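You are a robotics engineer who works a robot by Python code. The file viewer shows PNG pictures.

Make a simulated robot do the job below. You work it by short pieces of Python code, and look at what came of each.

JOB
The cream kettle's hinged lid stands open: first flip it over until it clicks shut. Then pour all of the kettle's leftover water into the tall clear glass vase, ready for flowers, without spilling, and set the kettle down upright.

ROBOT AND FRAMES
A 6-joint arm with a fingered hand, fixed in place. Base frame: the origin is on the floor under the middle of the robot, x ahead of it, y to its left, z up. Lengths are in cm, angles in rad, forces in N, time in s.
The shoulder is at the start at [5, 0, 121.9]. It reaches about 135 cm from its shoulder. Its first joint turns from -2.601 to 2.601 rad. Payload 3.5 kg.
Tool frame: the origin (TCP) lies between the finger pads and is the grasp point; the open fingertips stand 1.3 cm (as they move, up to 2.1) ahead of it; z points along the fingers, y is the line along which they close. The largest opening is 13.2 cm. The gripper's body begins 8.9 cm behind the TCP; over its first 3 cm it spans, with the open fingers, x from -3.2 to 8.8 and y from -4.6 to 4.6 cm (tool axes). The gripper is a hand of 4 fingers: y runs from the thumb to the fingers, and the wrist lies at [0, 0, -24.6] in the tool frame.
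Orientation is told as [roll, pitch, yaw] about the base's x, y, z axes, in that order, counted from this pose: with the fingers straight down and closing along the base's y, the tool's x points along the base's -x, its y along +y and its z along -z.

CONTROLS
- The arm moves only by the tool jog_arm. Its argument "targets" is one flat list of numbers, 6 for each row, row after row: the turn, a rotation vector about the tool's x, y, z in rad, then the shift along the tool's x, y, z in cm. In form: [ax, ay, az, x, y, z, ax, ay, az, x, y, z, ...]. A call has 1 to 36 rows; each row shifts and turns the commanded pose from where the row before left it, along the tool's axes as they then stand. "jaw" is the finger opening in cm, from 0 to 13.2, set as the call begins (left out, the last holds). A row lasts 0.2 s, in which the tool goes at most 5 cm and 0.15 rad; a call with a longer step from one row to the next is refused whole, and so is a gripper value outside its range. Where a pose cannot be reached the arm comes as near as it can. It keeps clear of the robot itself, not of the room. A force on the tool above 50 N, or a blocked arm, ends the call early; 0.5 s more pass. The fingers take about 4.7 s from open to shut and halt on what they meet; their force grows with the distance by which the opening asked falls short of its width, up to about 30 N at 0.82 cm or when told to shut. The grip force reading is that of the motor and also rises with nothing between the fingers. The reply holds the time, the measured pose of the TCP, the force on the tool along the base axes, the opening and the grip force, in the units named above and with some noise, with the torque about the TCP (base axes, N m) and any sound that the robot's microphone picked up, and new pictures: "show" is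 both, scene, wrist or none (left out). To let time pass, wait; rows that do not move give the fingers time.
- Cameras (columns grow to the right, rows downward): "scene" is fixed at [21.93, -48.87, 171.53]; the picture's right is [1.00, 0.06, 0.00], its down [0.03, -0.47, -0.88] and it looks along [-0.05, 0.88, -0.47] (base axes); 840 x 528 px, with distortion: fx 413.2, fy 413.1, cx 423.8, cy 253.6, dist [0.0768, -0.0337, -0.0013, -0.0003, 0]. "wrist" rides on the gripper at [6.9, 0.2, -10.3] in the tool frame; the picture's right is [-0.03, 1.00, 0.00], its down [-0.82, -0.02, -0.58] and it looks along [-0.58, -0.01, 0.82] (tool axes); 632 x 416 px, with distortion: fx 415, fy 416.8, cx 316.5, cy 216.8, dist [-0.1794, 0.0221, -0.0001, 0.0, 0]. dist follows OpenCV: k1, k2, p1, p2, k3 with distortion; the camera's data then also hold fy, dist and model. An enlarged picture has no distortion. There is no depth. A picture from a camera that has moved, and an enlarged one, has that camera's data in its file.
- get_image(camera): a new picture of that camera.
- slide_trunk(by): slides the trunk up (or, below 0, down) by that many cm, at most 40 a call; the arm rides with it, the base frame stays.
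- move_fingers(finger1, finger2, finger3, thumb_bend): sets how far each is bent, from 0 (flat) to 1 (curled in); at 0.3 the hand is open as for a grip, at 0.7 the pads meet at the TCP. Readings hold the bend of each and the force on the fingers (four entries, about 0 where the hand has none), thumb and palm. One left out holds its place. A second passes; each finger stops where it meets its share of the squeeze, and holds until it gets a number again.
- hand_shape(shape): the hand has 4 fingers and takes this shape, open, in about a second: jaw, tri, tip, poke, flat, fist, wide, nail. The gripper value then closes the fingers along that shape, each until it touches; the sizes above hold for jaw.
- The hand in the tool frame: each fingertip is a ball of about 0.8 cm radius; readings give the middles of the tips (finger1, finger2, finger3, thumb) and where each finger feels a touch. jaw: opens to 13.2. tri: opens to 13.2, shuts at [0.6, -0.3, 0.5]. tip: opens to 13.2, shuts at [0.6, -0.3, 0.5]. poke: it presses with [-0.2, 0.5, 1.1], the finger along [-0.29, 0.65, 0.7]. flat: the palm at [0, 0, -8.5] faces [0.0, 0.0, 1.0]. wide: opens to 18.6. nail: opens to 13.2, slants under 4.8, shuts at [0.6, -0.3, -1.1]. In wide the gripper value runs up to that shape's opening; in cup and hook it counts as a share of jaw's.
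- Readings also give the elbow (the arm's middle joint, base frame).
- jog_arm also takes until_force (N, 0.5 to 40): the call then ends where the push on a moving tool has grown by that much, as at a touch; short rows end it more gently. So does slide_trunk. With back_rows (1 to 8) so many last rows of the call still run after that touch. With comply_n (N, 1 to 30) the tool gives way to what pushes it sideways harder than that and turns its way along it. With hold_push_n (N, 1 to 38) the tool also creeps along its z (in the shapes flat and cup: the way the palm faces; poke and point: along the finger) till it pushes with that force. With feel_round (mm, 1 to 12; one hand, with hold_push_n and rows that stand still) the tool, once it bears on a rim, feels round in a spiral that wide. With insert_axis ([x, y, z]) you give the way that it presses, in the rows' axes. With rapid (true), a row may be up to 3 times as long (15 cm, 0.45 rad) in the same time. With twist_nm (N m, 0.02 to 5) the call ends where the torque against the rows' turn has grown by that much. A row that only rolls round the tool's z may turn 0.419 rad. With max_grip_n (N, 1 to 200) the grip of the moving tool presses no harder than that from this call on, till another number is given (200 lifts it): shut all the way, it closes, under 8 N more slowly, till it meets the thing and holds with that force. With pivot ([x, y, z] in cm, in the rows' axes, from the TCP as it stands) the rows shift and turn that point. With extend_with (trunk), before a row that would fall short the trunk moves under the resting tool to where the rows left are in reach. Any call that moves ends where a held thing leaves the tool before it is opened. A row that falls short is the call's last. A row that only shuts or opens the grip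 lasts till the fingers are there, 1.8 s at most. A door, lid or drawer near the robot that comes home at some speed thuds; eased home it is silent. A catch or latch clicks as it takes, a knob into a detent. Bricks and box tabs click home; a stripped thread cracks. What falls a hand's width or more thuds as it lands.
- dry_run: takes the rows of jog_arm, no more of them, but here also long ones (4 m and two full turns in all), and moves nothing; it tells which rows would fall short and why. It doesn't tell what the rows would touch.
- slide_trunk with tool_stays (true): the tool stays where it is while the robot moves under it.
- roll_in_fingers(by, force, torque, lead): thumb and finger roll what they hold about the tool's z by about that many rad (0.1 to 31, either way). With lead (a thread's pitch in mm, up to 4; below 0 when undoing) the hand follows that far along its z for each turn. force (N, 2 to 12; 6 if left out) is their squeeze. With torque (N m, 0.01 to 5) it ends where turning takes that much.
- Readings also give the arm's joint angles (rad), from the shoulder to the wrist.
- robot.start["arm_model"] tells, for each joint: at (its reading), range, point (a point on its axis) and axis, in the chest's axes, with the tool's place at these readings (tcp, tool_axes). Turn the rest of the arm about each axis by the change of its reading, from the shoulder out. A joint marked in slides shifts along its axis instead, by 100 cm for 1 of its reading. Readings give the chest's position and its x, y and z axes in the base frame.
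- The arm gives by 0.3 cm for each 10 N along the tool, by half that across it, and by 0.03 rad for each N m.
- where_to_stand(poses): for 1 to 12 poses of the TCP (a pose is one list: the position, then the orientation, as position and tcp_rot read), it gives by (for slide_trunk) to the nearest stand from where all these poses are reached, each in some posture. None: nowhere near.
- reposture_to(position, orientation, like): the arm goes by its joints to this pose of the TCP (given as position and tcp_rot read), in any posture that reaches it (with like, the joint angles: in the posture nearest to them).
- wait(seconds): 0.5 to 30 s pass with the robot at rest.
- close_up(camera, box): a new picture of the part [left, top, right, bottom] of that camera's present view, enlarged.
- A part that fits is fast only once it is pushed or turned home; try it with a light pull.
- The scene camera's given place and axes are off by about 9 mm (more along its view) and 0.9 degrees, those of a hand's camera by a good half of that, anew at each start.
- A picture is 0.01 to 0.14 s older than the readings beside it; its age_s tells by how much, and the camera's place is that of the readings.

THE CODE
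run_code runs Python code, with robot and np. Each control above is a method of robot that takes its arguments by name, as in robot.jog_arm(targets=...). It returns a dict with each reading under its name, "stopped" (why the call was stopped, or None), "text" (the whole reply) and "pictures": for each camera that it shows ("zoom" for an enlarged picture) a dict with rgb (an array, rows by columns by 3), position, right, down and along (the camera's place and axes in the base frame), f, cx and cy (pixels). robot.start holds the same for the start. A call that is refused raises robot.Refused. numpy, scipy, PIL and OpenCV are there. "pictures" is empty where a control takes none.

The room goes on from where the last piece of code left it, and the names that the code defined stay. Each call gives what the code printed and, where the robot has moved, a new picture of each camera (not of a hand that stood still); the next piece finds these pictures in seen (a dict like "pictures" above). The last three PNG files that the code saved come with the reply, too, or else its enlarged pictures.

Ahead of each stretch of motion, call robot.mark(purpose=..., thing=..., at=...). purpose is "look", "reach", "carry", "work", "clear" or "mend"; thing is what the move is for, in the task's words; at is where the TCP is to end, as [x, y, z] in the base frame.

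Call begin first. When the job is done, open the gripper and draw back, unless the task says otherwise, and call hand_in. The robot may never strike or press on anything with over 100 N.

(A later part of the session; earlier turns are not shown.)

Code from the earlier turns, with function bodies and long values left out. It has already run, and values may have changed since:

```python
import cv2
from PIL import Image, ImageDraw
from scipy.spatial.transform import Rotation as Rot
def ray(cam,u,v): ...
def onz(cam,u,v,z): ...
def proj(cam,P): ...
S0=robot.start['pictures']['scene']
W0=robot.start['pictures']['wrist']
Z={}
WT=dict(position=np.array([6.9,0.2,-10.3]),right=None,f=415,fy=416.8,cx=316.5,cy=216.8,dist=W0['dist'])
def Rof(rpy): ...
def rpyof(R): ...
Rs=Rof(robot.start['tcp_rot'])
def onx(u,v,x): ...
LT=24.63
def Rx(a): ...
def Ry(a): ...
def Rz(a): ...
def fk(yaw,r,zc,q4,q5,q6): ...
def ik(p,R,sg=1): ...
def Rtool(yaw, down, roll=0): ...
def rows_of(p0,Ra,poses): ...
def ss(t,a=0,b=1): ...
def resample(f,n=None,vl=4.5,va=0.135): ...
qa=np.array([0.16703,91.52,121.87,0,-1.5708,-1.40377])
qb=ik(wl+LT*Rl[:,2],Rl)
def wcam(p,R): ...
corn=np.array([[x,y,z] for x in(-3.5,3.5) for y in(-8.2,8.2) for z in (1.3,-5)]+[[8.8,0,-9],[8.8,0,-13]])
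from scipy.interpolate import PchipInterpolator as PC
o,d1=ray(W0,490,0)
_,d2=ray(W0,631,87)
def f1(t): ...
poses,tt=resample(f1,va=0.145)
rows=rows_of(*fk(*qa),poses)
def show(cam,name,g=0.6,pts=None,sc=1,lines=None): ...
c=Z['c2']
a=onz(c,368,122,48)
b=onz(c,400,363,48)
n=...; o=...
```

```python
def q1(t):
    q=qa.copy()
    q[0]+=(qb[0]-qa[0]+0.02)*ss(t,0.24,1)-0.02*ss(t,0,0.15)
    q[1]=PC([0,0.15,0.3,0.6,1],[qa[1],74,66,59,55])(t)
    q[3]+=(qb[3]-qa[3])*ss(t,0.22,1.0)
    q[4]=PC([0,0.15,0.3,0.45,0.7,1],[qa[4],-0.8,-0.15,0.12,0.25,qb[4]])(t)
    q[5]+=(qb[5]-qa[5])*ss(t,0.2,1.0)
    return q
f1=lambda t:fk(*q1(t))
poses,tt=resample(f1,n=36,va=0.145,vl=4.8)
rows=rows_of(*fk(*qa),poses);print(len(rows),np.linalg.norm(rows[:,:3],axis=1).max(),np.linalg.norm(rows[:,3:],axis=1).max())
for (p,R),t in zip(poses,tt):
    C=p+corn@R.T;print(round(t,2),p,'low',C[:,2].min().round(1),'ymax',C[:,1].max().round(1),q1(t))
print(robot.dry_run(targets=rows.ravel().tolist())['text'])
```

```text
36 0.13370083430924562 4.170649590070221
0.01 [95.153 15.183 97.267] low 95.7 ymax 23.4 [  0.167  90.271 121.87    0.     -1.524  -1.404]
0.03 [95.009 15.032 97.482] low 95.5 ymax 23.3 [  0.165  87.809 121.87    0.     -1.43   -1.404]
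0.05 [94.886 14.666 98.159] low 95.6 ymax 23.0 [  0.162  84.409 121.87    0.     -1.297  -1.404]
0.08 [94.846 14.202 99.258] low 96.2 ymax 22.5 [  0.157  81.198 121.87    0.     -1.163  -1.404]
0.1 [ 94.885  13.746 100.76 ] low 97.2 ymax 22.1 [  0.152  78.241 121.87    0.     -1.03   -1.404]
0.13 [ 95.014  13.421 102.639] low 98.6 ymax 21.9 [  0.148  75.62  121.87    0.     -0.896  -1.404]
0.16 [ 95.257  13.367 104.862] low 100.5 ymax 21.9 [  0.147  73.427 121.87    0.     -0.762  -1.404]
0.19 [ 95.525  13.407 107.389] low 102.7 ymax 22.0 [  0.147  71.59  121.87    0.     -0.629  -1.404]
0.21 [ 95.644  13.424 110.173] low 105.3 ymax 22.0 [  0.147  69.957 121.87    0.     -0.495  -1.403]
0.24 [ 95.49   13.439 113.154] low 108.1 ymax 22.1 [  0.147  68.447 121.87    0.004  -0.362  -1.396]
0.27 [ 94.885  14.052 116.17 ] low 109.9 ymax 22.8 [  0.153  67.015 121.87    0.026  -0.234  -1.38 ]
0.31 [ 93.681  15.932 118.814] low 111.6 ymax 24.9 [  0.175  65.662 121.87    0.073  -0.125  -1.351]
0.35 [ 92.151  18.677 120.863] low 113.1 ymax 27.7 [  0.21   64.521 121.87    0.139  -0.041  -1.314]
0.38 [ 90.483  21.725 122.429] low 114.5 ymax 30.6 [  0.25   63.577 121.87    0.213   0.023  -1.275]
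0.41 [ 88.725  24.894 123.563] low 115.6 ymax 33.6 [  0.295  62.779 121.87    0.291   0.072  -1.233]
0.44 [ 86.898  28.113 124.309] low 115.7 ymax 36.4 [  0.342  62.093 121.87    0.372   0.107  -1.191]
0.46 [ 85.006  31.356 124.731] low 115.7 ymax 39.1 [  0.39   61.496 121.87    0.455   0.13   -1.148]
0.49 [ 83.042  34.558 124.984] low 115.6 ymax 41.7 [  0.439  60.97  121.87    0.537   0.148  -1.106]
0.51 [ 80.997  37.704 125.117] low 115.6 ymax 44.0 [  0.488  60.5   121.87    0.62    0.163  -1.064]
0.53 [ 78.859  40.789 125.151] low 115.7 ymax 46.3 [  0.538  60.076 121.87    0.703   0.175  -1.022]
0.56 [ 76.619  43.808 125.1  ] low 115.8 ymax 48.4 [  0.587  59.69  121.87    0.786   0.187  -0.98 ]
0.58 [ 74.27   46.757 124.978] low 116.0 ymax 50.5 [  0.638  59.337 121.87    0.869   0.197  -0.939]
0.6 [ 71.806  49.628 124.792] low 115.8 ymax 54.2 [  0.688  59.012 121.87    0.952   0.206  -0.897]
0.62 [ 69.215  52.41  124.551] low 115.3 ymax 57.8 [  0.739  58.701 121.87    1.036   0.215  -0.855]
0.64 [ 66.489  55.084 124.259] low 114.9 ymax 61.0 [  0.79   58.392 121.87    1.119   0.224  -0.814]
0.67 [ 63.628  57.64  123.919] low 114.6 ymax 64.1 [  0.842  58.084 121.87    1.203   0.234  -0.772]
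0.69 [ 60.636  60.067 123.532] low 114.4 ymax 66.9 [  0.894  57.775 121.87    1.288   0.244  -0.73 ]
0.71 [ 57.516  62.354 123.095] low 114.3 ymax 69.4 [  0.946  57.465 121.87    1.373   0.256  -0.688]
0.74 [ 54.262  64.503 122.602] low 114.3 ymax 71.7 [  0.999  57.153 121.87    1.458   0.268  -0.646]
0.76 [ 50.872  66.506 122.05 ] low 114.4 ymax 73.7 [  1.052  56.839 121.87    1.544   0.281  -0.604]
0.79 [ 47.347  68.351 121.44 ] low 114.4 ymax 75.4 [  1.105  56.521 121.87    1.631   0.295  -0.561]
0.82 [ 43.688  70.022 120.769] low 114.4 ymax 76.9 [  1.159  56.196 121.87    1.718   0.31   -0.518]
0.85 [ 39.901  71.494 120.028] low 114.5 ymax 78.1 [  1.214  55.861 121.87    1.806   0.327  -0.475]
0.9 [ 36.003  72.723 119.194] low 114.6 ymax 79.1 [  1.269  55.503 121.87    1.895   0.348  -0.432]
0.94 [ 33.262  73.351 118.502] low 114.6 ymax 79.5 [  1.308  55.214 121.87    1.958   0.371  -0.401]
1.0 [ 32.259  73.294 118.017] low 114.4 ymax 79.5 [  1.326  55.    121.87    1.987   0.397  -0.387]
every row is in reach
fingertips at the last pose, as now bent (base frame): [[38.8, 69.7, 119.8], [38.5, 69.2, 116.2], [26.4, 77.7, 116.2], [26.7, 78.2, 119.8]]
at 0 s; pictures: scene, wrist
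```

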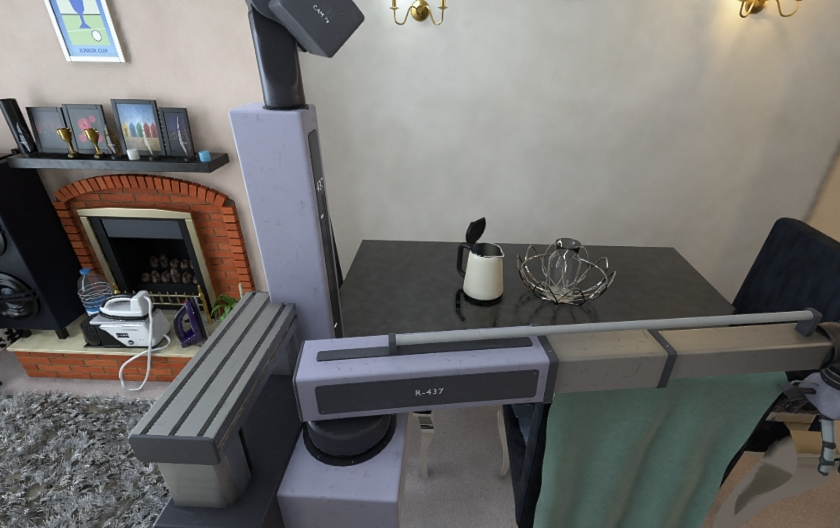

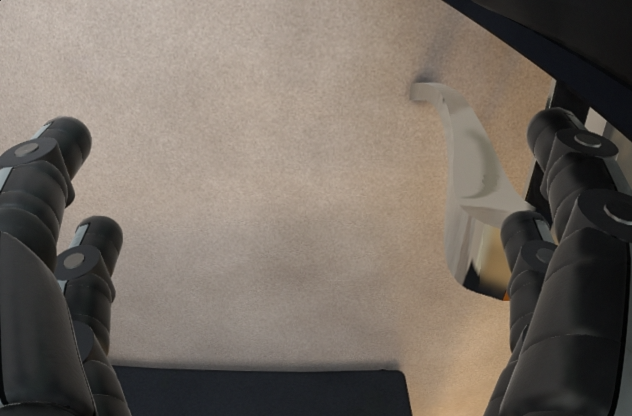

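```python
robot.mark(purpose='reach',thing="kettle's lid",at=poses[-1][0].tolist())
r=robot.jog_arm(targets=rows.ravel().tolist())
print(r['text'])
cur=poses[-1]
```

```text
time: 7.8
position: [32.34, 73.3, 118.11]
tcp_rot: [-0.016, 1.414, -2.199]
force: [-1.0, 0.8, 0.7]
torque: [-0.02, 0.01, 0.01]
grip_width: 13.18
gripper_force: 0.0
shape: jaw
bend: [0.3, 0.3, 0.3, 0.29]
finger forces: [0.1, 0.1, 0.0, 0.0, 0.0, 0.1]
fingertips: [[1.86, 7.47, 0.5], [-1.81, 7.41, 0.51], [-1.83, -7.41, 0.54], [1.79, -7.44, 0.48]]
joint angles: [-1.326, 0.0, 0.005, 0.065, 1.991, 0.398, -0.387]
elbow: [15.87, 43.72, 122.14]
joints allow a turn about the tool's z of: [3.316, -2.618]
trunk travel left (down, up): [-88.4, 8.6]
chest position: [-0.04, -0.0, 121.91]
chest axes: [[1.0, 0.0, 0.0], [0.0, 1.0, 0.0], [0.0, 0.0, 1.0]]
at 8 s; pictures: scene, wrist
```

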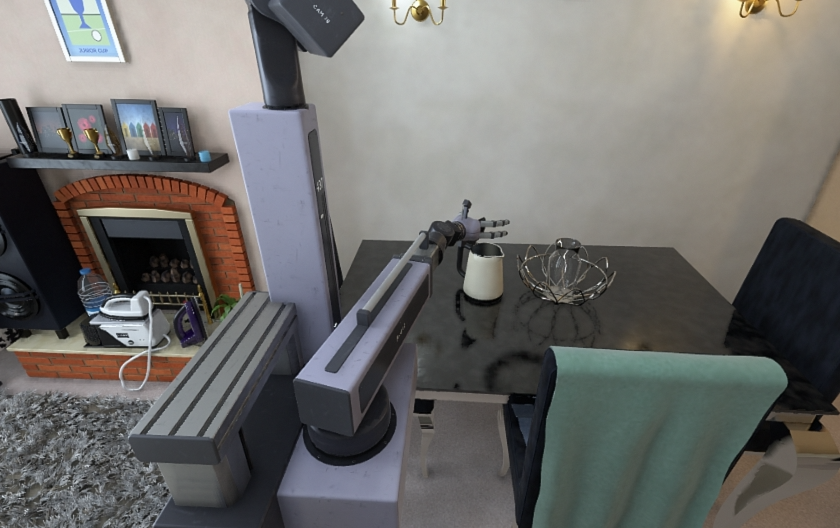

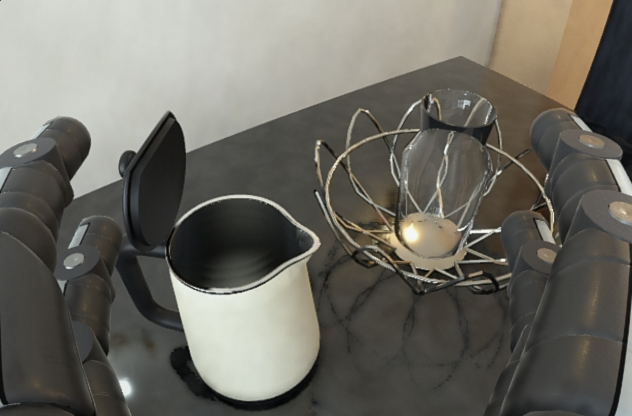

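```python
W1=seen['wrist'];S1=seen['scene'];r1=r
Z['wk']=robot.close_up(camera='wrist',box=[100,100,340,416])['pictures']['zoom'];show(Z['wk'],'a.png',0.7,sc=2)
Z['wv']=robot.close_up(camera='wrist',box=[360,70,540,290])['pictures']['zoom'];show(Z['wv'],'b.png',0.8,sc=2)
Z['sh']=robot.close_up(camera='scene',box=[420,185,530,265])['pictures']['zoom']
ft=np.array(r['position'])+np.array(r['fingertips'])@Rof(r['tcp_rot']).T
show(Z['sh'],'c.png',0.8,pts=np.r_[ft,[W1['position']]])
for k in('wk','wv','sh'):print(k,Z[k]['rgb'].shape,{a:b for a,b in Z[k].items() if a!='rgb'})
print(proj(Z['sh'],ft))
```

```text
wk (415, 632, 3) {'position': array([ 27.24,  65.84, 126.42]), 'right': array([ 0.816, -0.577, -0.028]), 'down': array([-0.42 , -0.559, -0.715]), 'along': array([ 0.397,  0.596, -0.698]), 'f': 497.5, 'cx': 445.9, 'cy': 149.6, 'age_s': 0.115}
wv (415, 632, 3) {'position': array([ 27.24,  65.84, 126.42]), 'right': array([ 0.816, -0.577, -0.028]), 'down': array([-0.42 , -0.559, -0.715]), 'along': array([ 0.397,  0.596, -0.698]), 'f': 726.4, 'cx': 64.4, 'cy': 278.8, 'age_s': 0.115}
sh (526, 840, 3) {'position': array([ 21.93, -48.87, 171.53]), 'right': array([0.998, 0.06 , 0.   ]), 'down': array([ 0.029, -0.474, -0.88 ]), 'along': array([-0.053,  0.878, -0.475]), 'f': 2721.5, 'cx': 84.2, 'cy': 450.8, 'age_s': 0.131}
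[[596.959 232.944]
 [582.976 306.501]
 [323.873 227.707]
 [332.223 158.443]]
at 8 s; pictures: a.png, b.png, c.png
```

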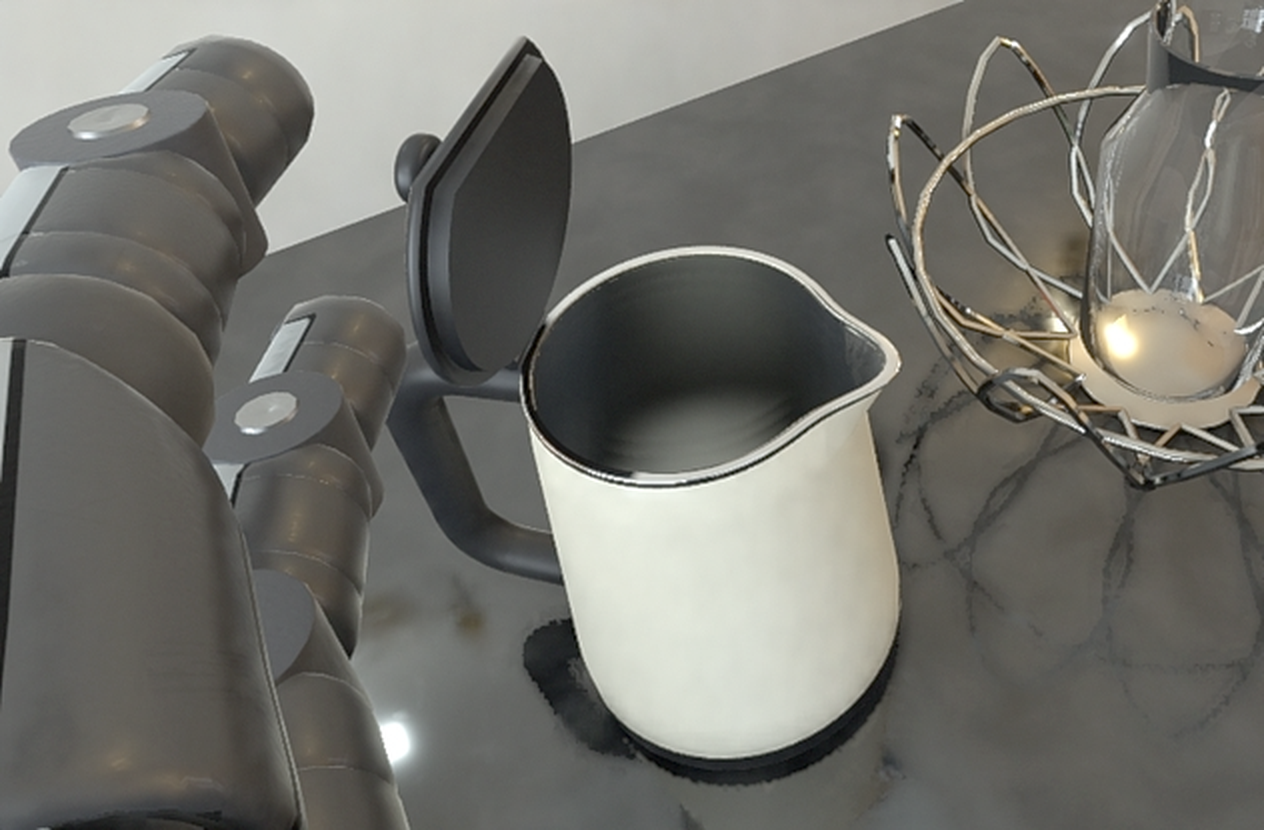

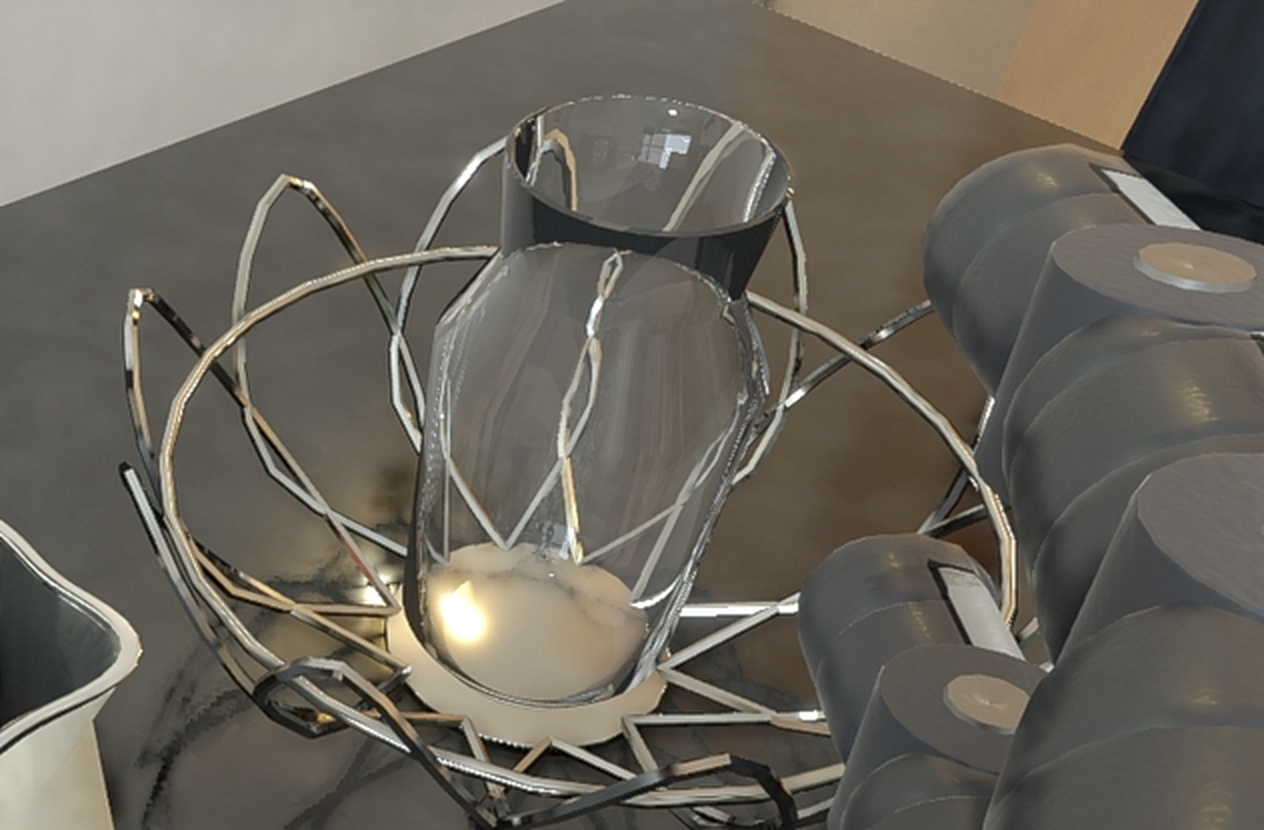

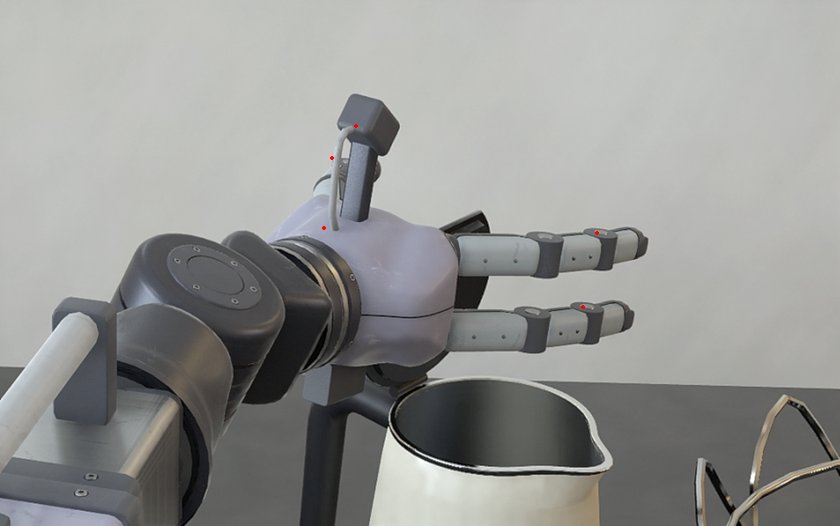

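```python
from scipy.optimize import least_squares
def adj(cam,x,Rt=None):
    c=dict(cam)
    dp,dr=x[:3],x[3:6]
    if Rt is not None: dp,dr=Rt@dp,Rt@dr
    Q=Rot.from_rotvec(dr).as_matrix()
    c['position']=np.array(cam['position'])+dp
    for k in('right','down','along'): c[k]=Q@np.array(cam[k])
    return c
R1=Rof(r1['tcp_rot'])
CAM={'S0':(S0,None),'k':(Z['k'],None),'v':(Z['v'],None),'sh':(Z['sh'],None),'W1':(W1,R1),'wk':(Z['wk'],R1),'wv':(Z['wv'],R1),'WT':(WT,np.eye(3))}
h=lambda L:[((u+.5)/2-.5,(v+.5)/2-.5) for u,v in L]
ftn=np.array([[1.8,7.4,.5],[-1.8,7.4,.5],[-1.8,-7.4,.5],[1.8,-7.4,.5]])
ftw=cur[0]+np.array([0,0,.04])+ftn@cur[1].T
known=[('sh',(630,243),ftw[0],3),('sh',(616,317),ftw[1],3)]
PT={'lid':([36,95,107],[('k',(417,59),2),('wk',h([(527,38)])[0],1)]),
 'spout':([44,88,94],[('k',(511,243),2),('wk',h([(899,364)])[0],1.5)]),
 'corner':([133,142,75],[('S0',(673,247.5),.7),('W1',(461,56.5),1)]),
 'p1':([54,108,88],[('v',(138,176),3),('wv',h([(125,466)])[0],2)]),
 'p2':([62,115,88],[('v',(213,120),3),('wv',h([(140,293)])[0],2)])}
CI={'rim':([37,93,94,6],[('wk',h([(521,385),(540,325),(600,270),(700,246),(780,262),(545,445),(600,478),(670,488),(730,479)]),1.5),('k',[(350,207),(365,187),(420,178),(470,186),(362,231),(400,247)],2)]),
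 'band':([37,93,77,8],[('wk',h([(600,705),(650,744),(720,759),(800,741),(860,693),(895,630)]),1.5),('k',[(318,400),(335,428),(380,449),(420,453),(470,444),(500,425)],2)]),
 'vase':([70,98,97,5],[('v',[(353,98),(380,77),(420,74),(470,87),(501,115),(480,134),(440,139),(385,126)],2),('wv',h([(505,150),(550,106),(625,96),(720,110),(792,178),(760,224),(680,237),(590,222),(530,192)]),1.5)])}
def getcam(n,x):
    c,Rt=CAM[n];return adj(c,x[:6]) if Rt is None else adj(c,x[6:12],Rt)
def circ(c,n=60):
    a=np.linspace(0,2*np.pi,n,endpoint=False);return np.c_[c[0]+c[3]*np.cos(a),c[1]+c[3]*np.sin(a),np.full(n,c[2])]
def cdist(cam,c,uvs):
    P=proj(cam,circ(c,180));out=[]
    for uv in uvs:
        i=np.argmin(((P-uv)**2).sum(1));t=P[(i+1)%180]-P[i-1];t/=np.linalg.norm(t);d=np.array(uv)-P[i];out.append(t[0]*d[1]-t[1]*d[0])
    return np.array(out)
def unpack(x):
    i=12;P={}
    for k in PT:P[k]=x[i:i+3];i+=3
    for k in CI:P[k]=x[i:i+4];i+=4
    return P
def res(x):
    P=unpack(x);C={n:getcam(n,x) for n in CAM}
    e=[x[:3]/0.7,x[3:6]/0.011,x[6:9]/0.35,x[9:12]/0.006]
    for n,uv,X,s in known:e.append((proj(C[n],X)[0]-uv)/s)
    for k in PT:
        for n,uv,s in PT[k][1]:e.append((proj(C[n],P[k])[0]-uv)/s)
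    for k in CI:
        for n,uvs,s in CI[k][1]:e.append(cdist(C[n],P[k],uvs)/s)
    e.append((P['rim'][:2]-P['band'][:2])/0.1)
    return np.concatenate(e)
def solve():
    x0=np.r_[np.zeros(12),np.concatenate([PT[k][0] for k in PT]),np.concatenate([CI[k][0] for k in CI])]
    s=least_squares(res,x0,x_scale='jac');sd=np.sqrt(np.diag(np.linalg.inv(s.jac.T@s.jac)))
    print('cost',s.cost,len(s.fun),s.x[:12])
    for k,v in unpack(s.x).items():print(k,v,unpack(sd)[k])
    return s
s=solve();X=s.x;P=unpack(X);print(s.fun.round(1))
pts=np.concatenate([circ(P[k]) for k in CI])
show(getcam('wk',X),'a.png',0.7,pts=np.r_[pts,ftw],sc=2);show(getcam('k',X),'b.png',0.7,pts=pts);show(getcam('wv',X),'c.png',0.7,pts=np.r_[pts,ftw],sc=2)
```

```text
cost 10.814708868288479 82 [-0.291  0.129  0.301  0.002  0.01   0.007 -0.28   0.111 -0.018 -0.001 -0.001 -0.01 ]
lid [ 34.147  96.578 109.781] [0.285 1.308 0.652]
spout [41.114 85.646 99.244] [0.225 0.52  0.391]
corner [125.504 134.376  79.294] [1.284 1.49  0.935]
p1 [48.271 96.709 93.888] [0.329 0.7   0.519]
p2 [ 54.337 104.288  94.336] [0.408 0.838 0.553]
rim [35.03  90.82  99.116  5.982] [0.211 0.52  0.344 0.087]
band [34.921 90.842 81.574  7.869] [0.216 0.517 0.43  0.134]
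vase [ 64.518  90.634 102.585   4.433] [0.296 0.509 0.316 0.05 ]
[-0.4  0.2  0.4  0.1  0.9  0.6 -0.8  0.3 -0.1 -0.2 -0.1 -1.6 -0.3  0.3  0.3 -0.1  0.1 -0.2 -0.   0.1 -0.7  0.5  0.3 -0.5 -0.1  0.4 -0.  -0.4  0.3 -0.3 -0.1
  0.3  0.1 -0.1 -0.   0.1 -0.8  0.1  1.2  0.2 -0.8 -0.8 -0.7  0.2  1.1 -0.5  0.8  0.1  0.6  0.5  0.9  0.9  0.3  0.   0.1 -0.6 -0.3 -0.9  0.2  0.5  0.  -0.6
 -0.1  0.2  0.1  0.4 -0.3 -0.   0.1  0.6 -0.1 -0.1 -0.1 -0.1  1.  -0.8  0.5  0.1 -0.3 -0.2  1.1 -0.2]
at 8 s; pictures: a.png, b.png, c.png
```

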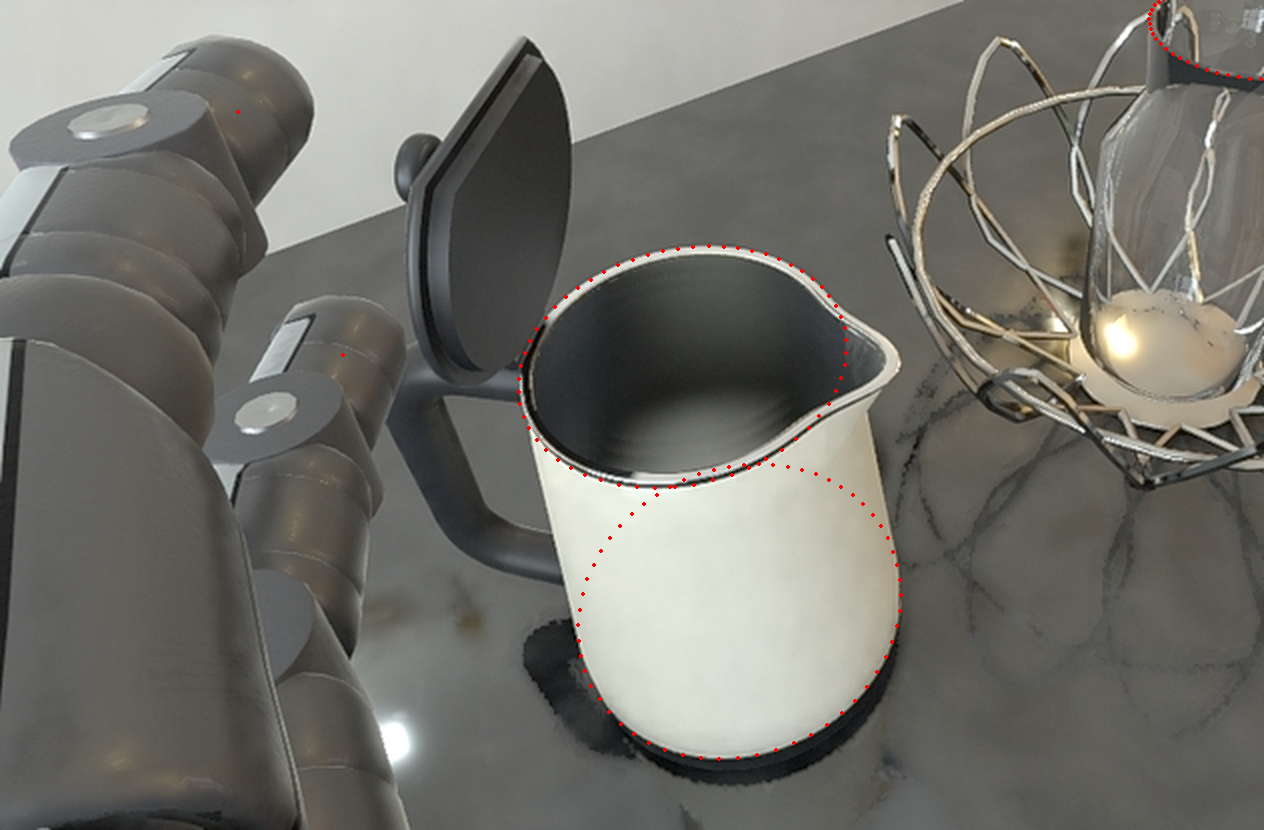

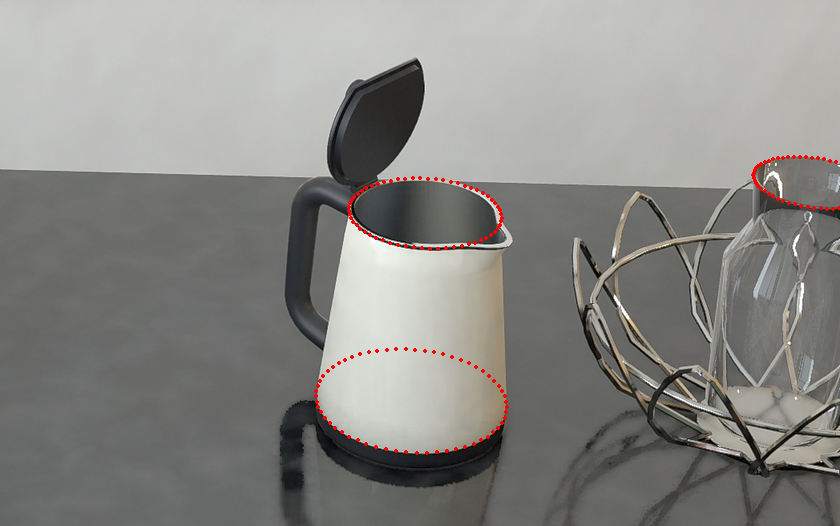

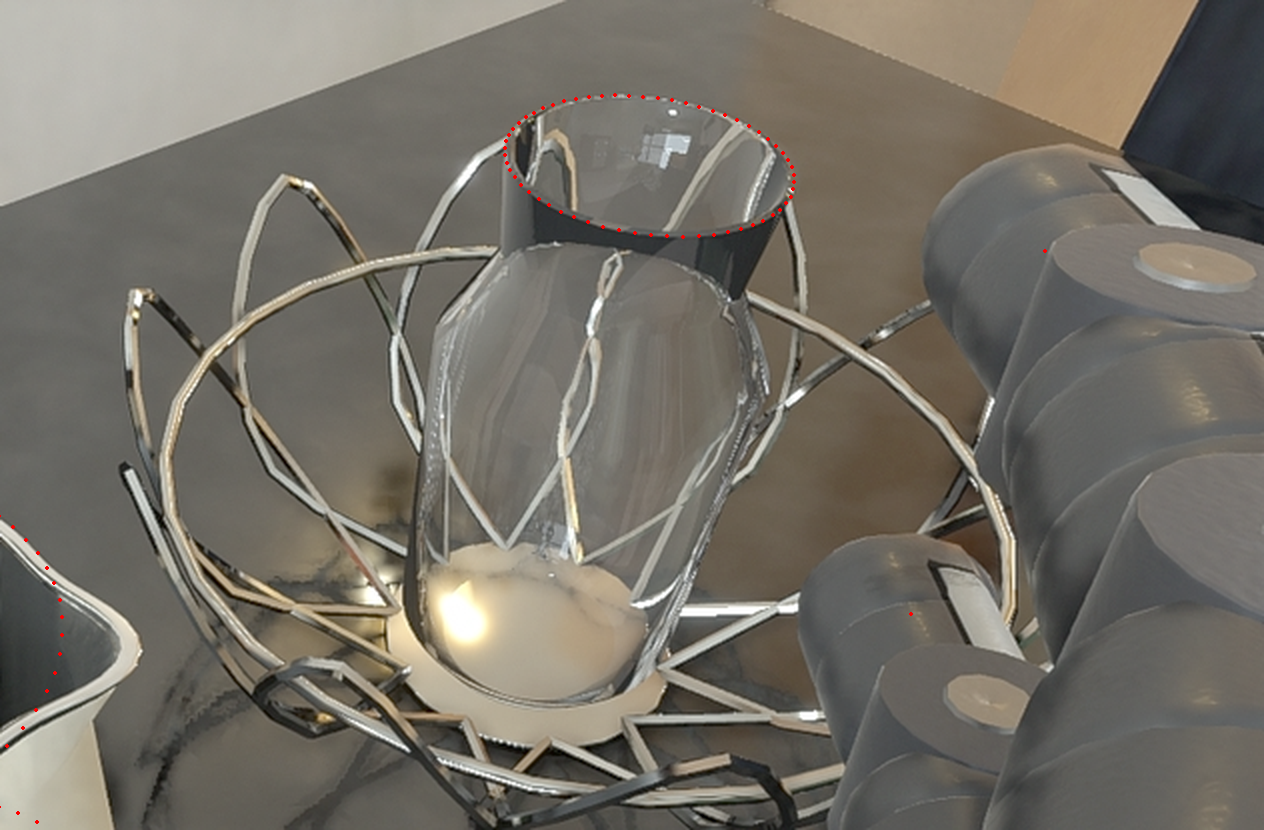

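```python
def kframe():
    global KC,e1,e2,ka
    KC=np.r_[P['rim'][:2],0];d=P['spout'][:2]-KC[:2];ka=np.arctan2(d[1],d[0])
    e1=np.array([np.cos(ka),np.sin(ka),0]);e2=np.array([-np.sin(ka),np.cos(ka),0])
kframe();ez=np.array([0,0,1.])
print(np.degrees(ka))
def K(s,t,z): return KC+s*e1+t*e2+z*ez
def onk(cam,uv,t=0):
    o,d=ray(cam,*uv);p=o+d*((K(0,t,0)-o)@e2)/(d@e2);return np.array([(p-KC)@e1,p[2]]).round(2)
def ortho(cam,name=None,t=0,s0=-15,s1=10,z0=78,z1=114,k=24):
    S,Zz=np.meshgrid(np.arange(s0,s1,1/k),np.arange(z1,z0,-1/k))
    Pw=KC+S[...,None]*e1+t*e2+Zz[...,None]*ez
    uv=proj(cam,Pw.reshape(-1,3)).reshape(*S.shape,2).astype(np.float32)
    im=Image.fromarray(cv2.remap(cam['rgb'],uv[...,0],uv[...,1],cv2.INTER_CUBIC)).point(lambda x:255*(x/255)**0.55)
    d=ImageDraw.Draw(im)
    for s_ in range(s0+1,s1,2):
        d.text(((s_-s0)*k,0),str(s_),fill=(255,0,0))
        for z_ in range(z0,z1,2): d.ellipse([(s_-s0)*k-1,(z1-z_)*k-1,(s_-s0)*k+1,(z1-z_)*k+1],fill=(255,0,0))
    for z_ in range(z0,z1,2): d.text((0,(z1-z_)*k-5),str(z_),fill=(255,0,0))
    return im
a=ortho(getcam('wk',X));b=ortho(getcam('k',X))
Image.fromarray(np.hstack([a,b])).save('a.png')
```

```text
-40.38386690844584
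at 8 s; pictures: a.png
```

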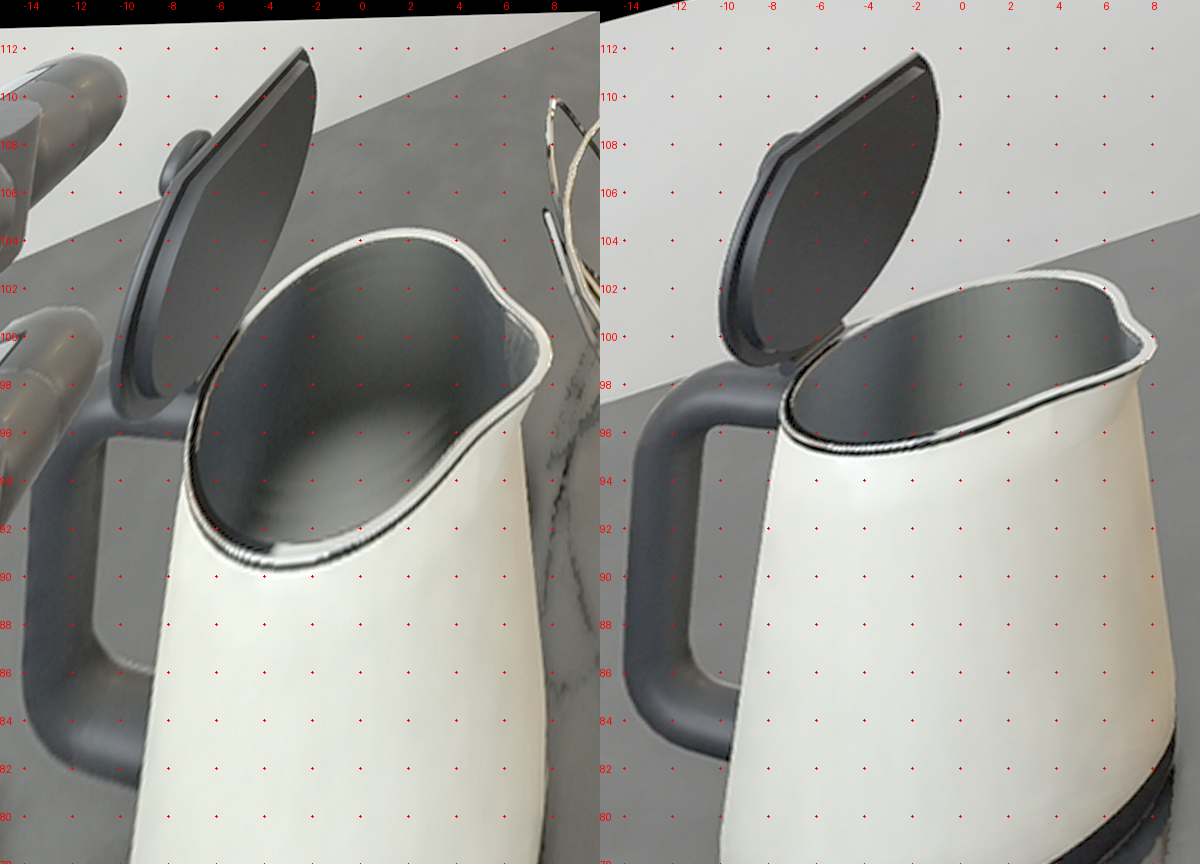

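```python
def totool(cam,r):
    R=Rof(r['tcp_rot']);c=dict(cam);c['position']=WT['position'].copy()
    for k in('right','down','along'):c[k]=WT[k]
    return c
print(R1.T@(W1['position']-np.array(r1['position'])),Rs.T@(W0['position']-np.array(robot.start['position'])),[R1.T@W1[k]-WT[k] for k in('right','down','along')])
CAM['tk']=(totool(Z['wk'],r1),np.eye(3));CAM['tv']=(totool(Z['wv'],r1),np.eye(3))
PT['pin']=([2.8,7.3,-1.3],[])
pins=[('tk',h([(108,119)])[0],(0,-1)),('tk',h([(265,411)])[0],(-3.6,-1)),('tv',h([(1197,265)])[0],(0,1)),('tv',h([(990,700)])[0],(-3.6,1))]
res0=res
def res(x):
    p=unpack(x)['pin']
    e=[(proj(getcam(n,x),[p[0]+dx,p[1]*sy,p[2]])[0]-uv)/1.5 for n,uv,(dx,sy) in pins]
    return np.r_[res0(x),np.concatenate(e)]
s=solve();X=s.x;P=unpack(X);print(s.fun[-8:]);kframe();print(np.degrees(ka))
ZC=121.87
MT=np.array([-1.8,0,0.5])
from scipy.optimize import brentq
def poseM(M,yaw,pt=MT,zc=None):
    zc=ZC if zc is None else zc
    g=lambda d:(M-Rtool(yaw,d)@(pt+[0,0,LT]))[2]-zc
    d=brentq(g,-30,80);R=Rtool(yaw,d);return M-R@pt,R
def handpts(w):
    # spheres (x,y,z,r) of the hand at opening w
    a=w/13.2;J=np.array([[3.7,-9,1.1],[3.3+2.6*a,-4.6,1.1],[1.8+5.5*a,-1.3,1.0],[.8+6.6*a,.5,.8]])
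    L=np.concatenate([np.linspace(J[i],J[i+1],5) for i in range(3)])
    o=[[x,sy*l[0],l[1],l[2]] for x in(-1.8,1.8) for sy in(-1,1) for l in L]
    o+=[[x,y,-10.5,1.6] for x in(-1.8,0,1.8) for y in(-3,0,3)]+[[7.2,0,-10.5,1.8],[-4.5,0,-14,1.8]]
    return np.array(o)
def lidpts(al):
    o=[]
    for a in np.arange(0,10.1,.5):
        for t in np.arange(-6,6.1,.5):
            if np.hypot(a-6.2,t)<=6.1:
                n=2.3 if np.hypot(a-7.7,t)<1.3 else .7
                o.append(K(-6.2+a*np.cos(al)-n*np.sin(al),t,99.5+a*np.sin(al)+n*np.cos(al)))
    return np.array(o)
from scipy.spatial import cKDTree
M0=cur[0]+cur[1]@MT;m0=np.array([(M0-KC)@e1,(M0-KC)@e2,M0[2]]);print(m0)
def bez(Pts,t):
    Q=np.array(Pts,float)
    while len(Q)>1:Q=Q[:-1]*(1-t)+Q[1:]*t
    return Q[0]
def f2(t):
    m=bez([m0,[-4,-12,116],[-11.5,-10,112],[-11,-3.1,106.3]],t)
    return poseM(K(*m),55-30*ss(t))
poses,tt=resample(f2,n=20)
rows=rows_of(*cur,poses);T=cKDTree(lidpts(np.radians(83)))
for i,(p,R) in enumerate(poses):
    H=handpts(max(0,13.2*(1-i*.2/4.7)));print(i,p,(T.query(p+H[:,:3]@R.T)[0]-H[:,3]).min().round(1),ik(p,R))
print(robot.dry_run(targets=rows.ravel().tolist())['text'])
```

```text
[  6.798   0.094 -10.223] [  6.841   0.27  -10.287] [array([ 0.001, -0.   ,  0.001]), array([-0.   ,  0.002,  0.   ]), array([ 0.   , -0.001,  0.   ])]
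cost 17.401593880586944 90 [-0.245  0.289  0.565 -0.001  0.012  0.006 -0.14   0.108 -0.015 -0.002 -0.007 -0.013]
lid [ 34.109  96.339 109.767] [0.275 1.176 0.616]
spout [41.065 85.426 99.283] [0.22  0.383 0.346]
corner [125.338 134.014  78.964] [1.253 1.355 0.914]
p1 [48.174 96.382 93.911] [0.325 0.593 0.49 ]
p2 [ 54.232 103.958  94.296] [0.404 0.746 0.533]
pin [ 2.914  6.831 -1.993] [0.183 0.054 0.281]
rim [34.952 90.479 99.235  5.921] [0.195 0.383 0.308 0.082]
band [34.856 90.489 81.722  7.866] [0.2   0.379 0.377 0.132]
vase [ 64.466  90.467 102.529   4.418] [0.292 0.372 0.283 0.047]
[ 0.784 -0.53  -0.96   0.53  -1.659 -0.655  2.056  0.892]
-39.58347955209826
[  8.858 -14.75  116.161]
0 [ 31.891  73.76  118.007] 13.3 [  1.335  55.37  121.87    1.979   0.406  -0.379]
1 [ 31.159  74.694 117.971] 12.7 [  1.353  56.147 121.87    1.965   0.425  -0.362]
2 [ 30.121  76.034 117.879] 11.8 [  1.379  57.351 121.87    1.945   0.459  -0.338]
3 [ 29.099  77.381 117.737] 10.9 [  1.406  58.676 121.87    1.928   0.5    -0.317]
4 [ 28.099  78.737 117.538] 10.1 [  1.433  60.141 121.87    1.915   0.548  -0.297]
5 [ 27.128  80.104 117.276] 9.3 [  1.461  61.763 121.87    1.906   0.603  -0.279]
6 [ 26.199  81.485 116.945] 8.7 [  1.487  63.557 121.87    1.902   0.663  -0.264]
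7 [ 25.326  82.88  116.536] 8.1 [  1.513  65.538 121.87    1.902   0.729  -0.251]
8 [ 24.53   84.288 116.039] 7.7 [  1.537  67.707 121.87    1.908   0.798  -0.24 ]
9 [ 23.881  85.608 115.49 ] 7.4 [  1.556  69.886 121.87    1.918   0.864  -0.231]
10 [ 23.385  86.829 114.903] 7.2 [  1.571  72.012 121.87    1.933   0.926  -0.224]
11 [ 23.026  87.981 114.272] 6.2 [  1.582  74.095 121.87    1.951   0.982  -0.218]
12 [ 22.804  89.087 113.592] 5.1 [  1.59   76.138 121.87    1.973   1.034  -0.214]
13 [ 22.722  90.164 112.852] 4.0 [  1.594  78.137 121.87    1.999   1.08   -0.212]
14 [ 22.795  91.224 112.045] 3.1 [  1.594  80.082 121.87    2.03    1.121  -0.212]
15 [ 23.043  92.276 111.16 ] 2.3 [  1.59   81.952 121.87    2.066   1.155  -0.215]
16 [ 23.49   93.319 110.197] 1.8 [  1.582  83.709 121.87    2.109   1.18   -0.224]
17 [ 24.147  94.339 109.171] 1.6 [  1.57   85.303 121.87    2.158   1.194  -0.24 ]
18 [ 24.722  95.023 108.436] 1.6 [  1.559  86.291 121.87    2.196   1.199  -0.257]
19 [ 25.038  95.351 108.071] 1.0 [  1.553  86.742 121.87    2.216   1.199  -0.267]
every row is in reach
fingertips at the last pose, as now bent (base frame): [[29.6, 89.2, 109.3], [27.7, 88.4, 106.4], [21.4, 101.8, 106.4], [23.3, 102.7, 109.4]]
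at 8 s; pictures: scene, wrist
```

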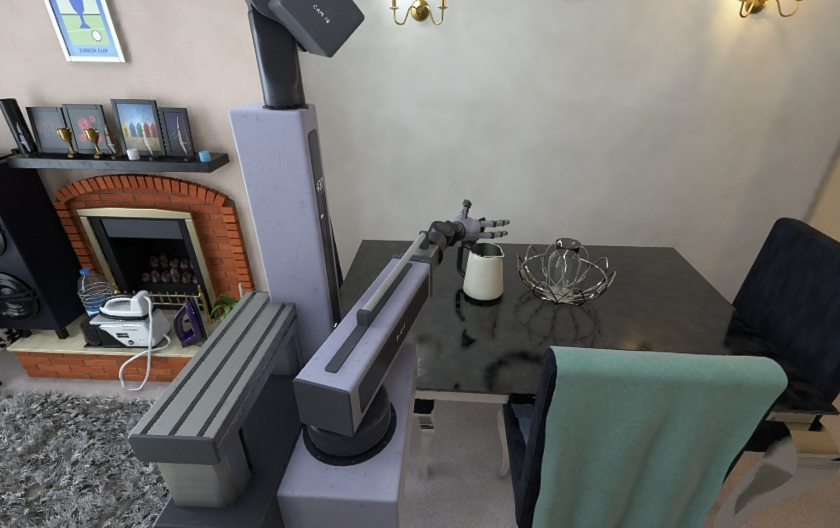

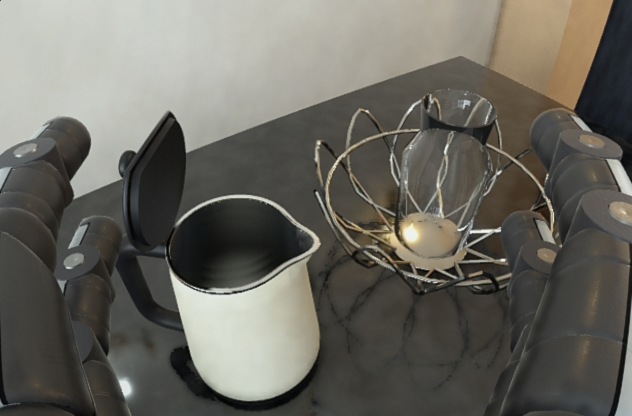

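```python
def f2(t):
    m=bez([m0,[-4,-12,116],[-13,-10,112],[-12.3,-3.1,106.3]],t)
    return poseM(K(*m),55-28*ss(t))
poses,tt=resample(f2,n=22)
rows=rows_of(*cur,poses)
robot.mark(purpose='reach',thing="kettle's lid",at=poses[-1][0].tolist())
r=robot.jog_arm(targets=rows.ravel().tolist(),jaw=0)
print(r['text']);cur=poses[-1];print(cur[0],rpyof(cur[1]))
```

```text
time: 12.6
position: [24.16, 96.15, 108.17]
tcp_rot: [0.004, 0.977, -2.67]
force: [-0.1, -0.1, 0.7]
torque: [0.02, 0.01, 0.0]
grip_width: 0.01
gripper_force: 15.7
shape: jaw
bend: [0.7, 0.7, 0.7, 0.7]
finger forces: [0.0, 0.1, 0.0, 0.0, 0.0, 0.0]
fingertips: [[1.82, 0.7, 0.57], [-1.75, 0.69, 0.64], [-1.8, -0.72, 0.59], [1.75, -0.74, 0.6]]
joint angles: [-1.56, 0.0, 0.168, 0.222, 2.224, 1.18, -0.286]
elbow: [5.8, 76.93, 121.78]
joints allow a turn about the tool's z of: [3.142, -2.618]
trunk travel left (down, up): [-88.4, 8.6]
chest position: [-0.04, -0.0, 121.91]
chest axes: [[1.0, 0.0, 0.0], [0.0, 1.0, 0.0], [0.0, 0.0, 1.0]]
[ 24.027  96.198 108.071] [ 0.     0.976 -2.67 ]
at 13 s; pictures: scene, wrist
```

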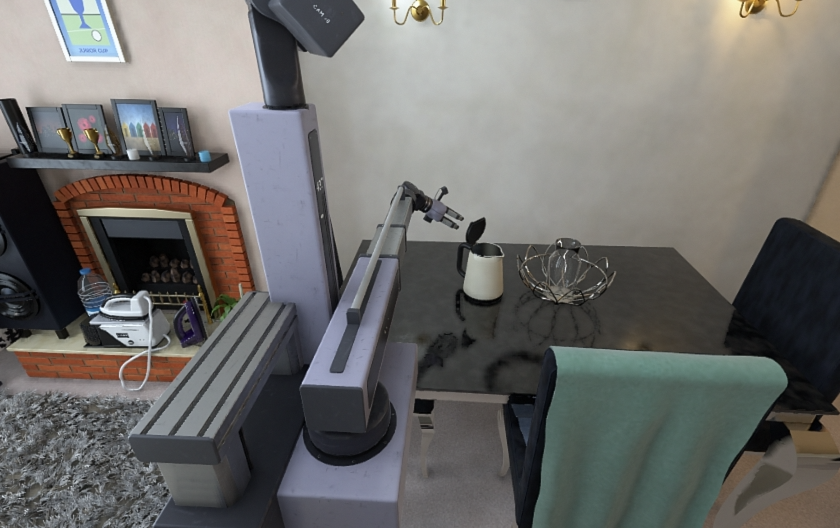

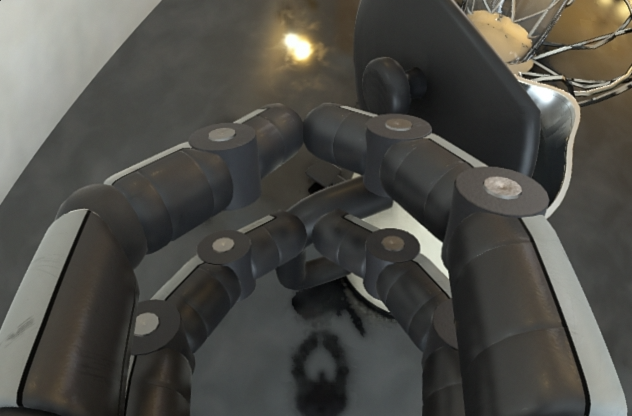

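```python
W2=seen['wrist'];r2=r;cur2=cur
Z['s2']=robot.close_up(camera='scene',box=[410,180,530,270])['pictures']['zoom']
CAM['W2']=(wcam(cur[0]+[0,0,.04],cur[1])|{'rgb':W2['rgb']},cur[1]);CAM['s2']=(Z['s2'],None)
del PT['pin'];res=res0
s=solve();X=s.x;P=unpack(X);kframe()
ft2=cur[0]+[0,0,.04]+np.array(r['fingertips'])@cur[1].T
pts=np.r_[circ(P['rim']),circ(P['band']),[P['spout'],K(-7.2,0,107.3),K(-12.5,0,90),K(-10,0,97.6),K(-10,0,84)],ft2]
show(getcam('W2',X),'a.png',0.6,pts=pts,sc=2);show(getcam('s2',X),'b.png',0.6,pts=pts)
```

```text
cost 10.814708868288479 82 [-0.291  0.129  0.301  0.002  0.01   0.007 -0.28   0.111 -0.018 -0.001 -0.001 -0.01 ]
lid [ 34.147  96.578 109.781] [0.285 1.308 0.652]
spout [41.114 85.646 99.244] [0.225 0.52  0.391]
corner [125.504 134.376  79.294] [1.284 1.49  0.935]
p1 [48.271 96.709 93.888] [0.329 0.7   0.519]
p2 [ 54.337 104.288  94.336] [0.408 0.838 0.553]
rim [35.03  90.82  99.116  5.982] [0.211 0.52  0.344 0.087]
band [34.921 90.842 81.574  7.869] [0.216 0.517 0.43  0.134]
vase [ 64.518  90.634 102.585   4.433] [0.296 0.509 0.316 0.05 ]
at 13 s; pictures: a.png, b.png
```

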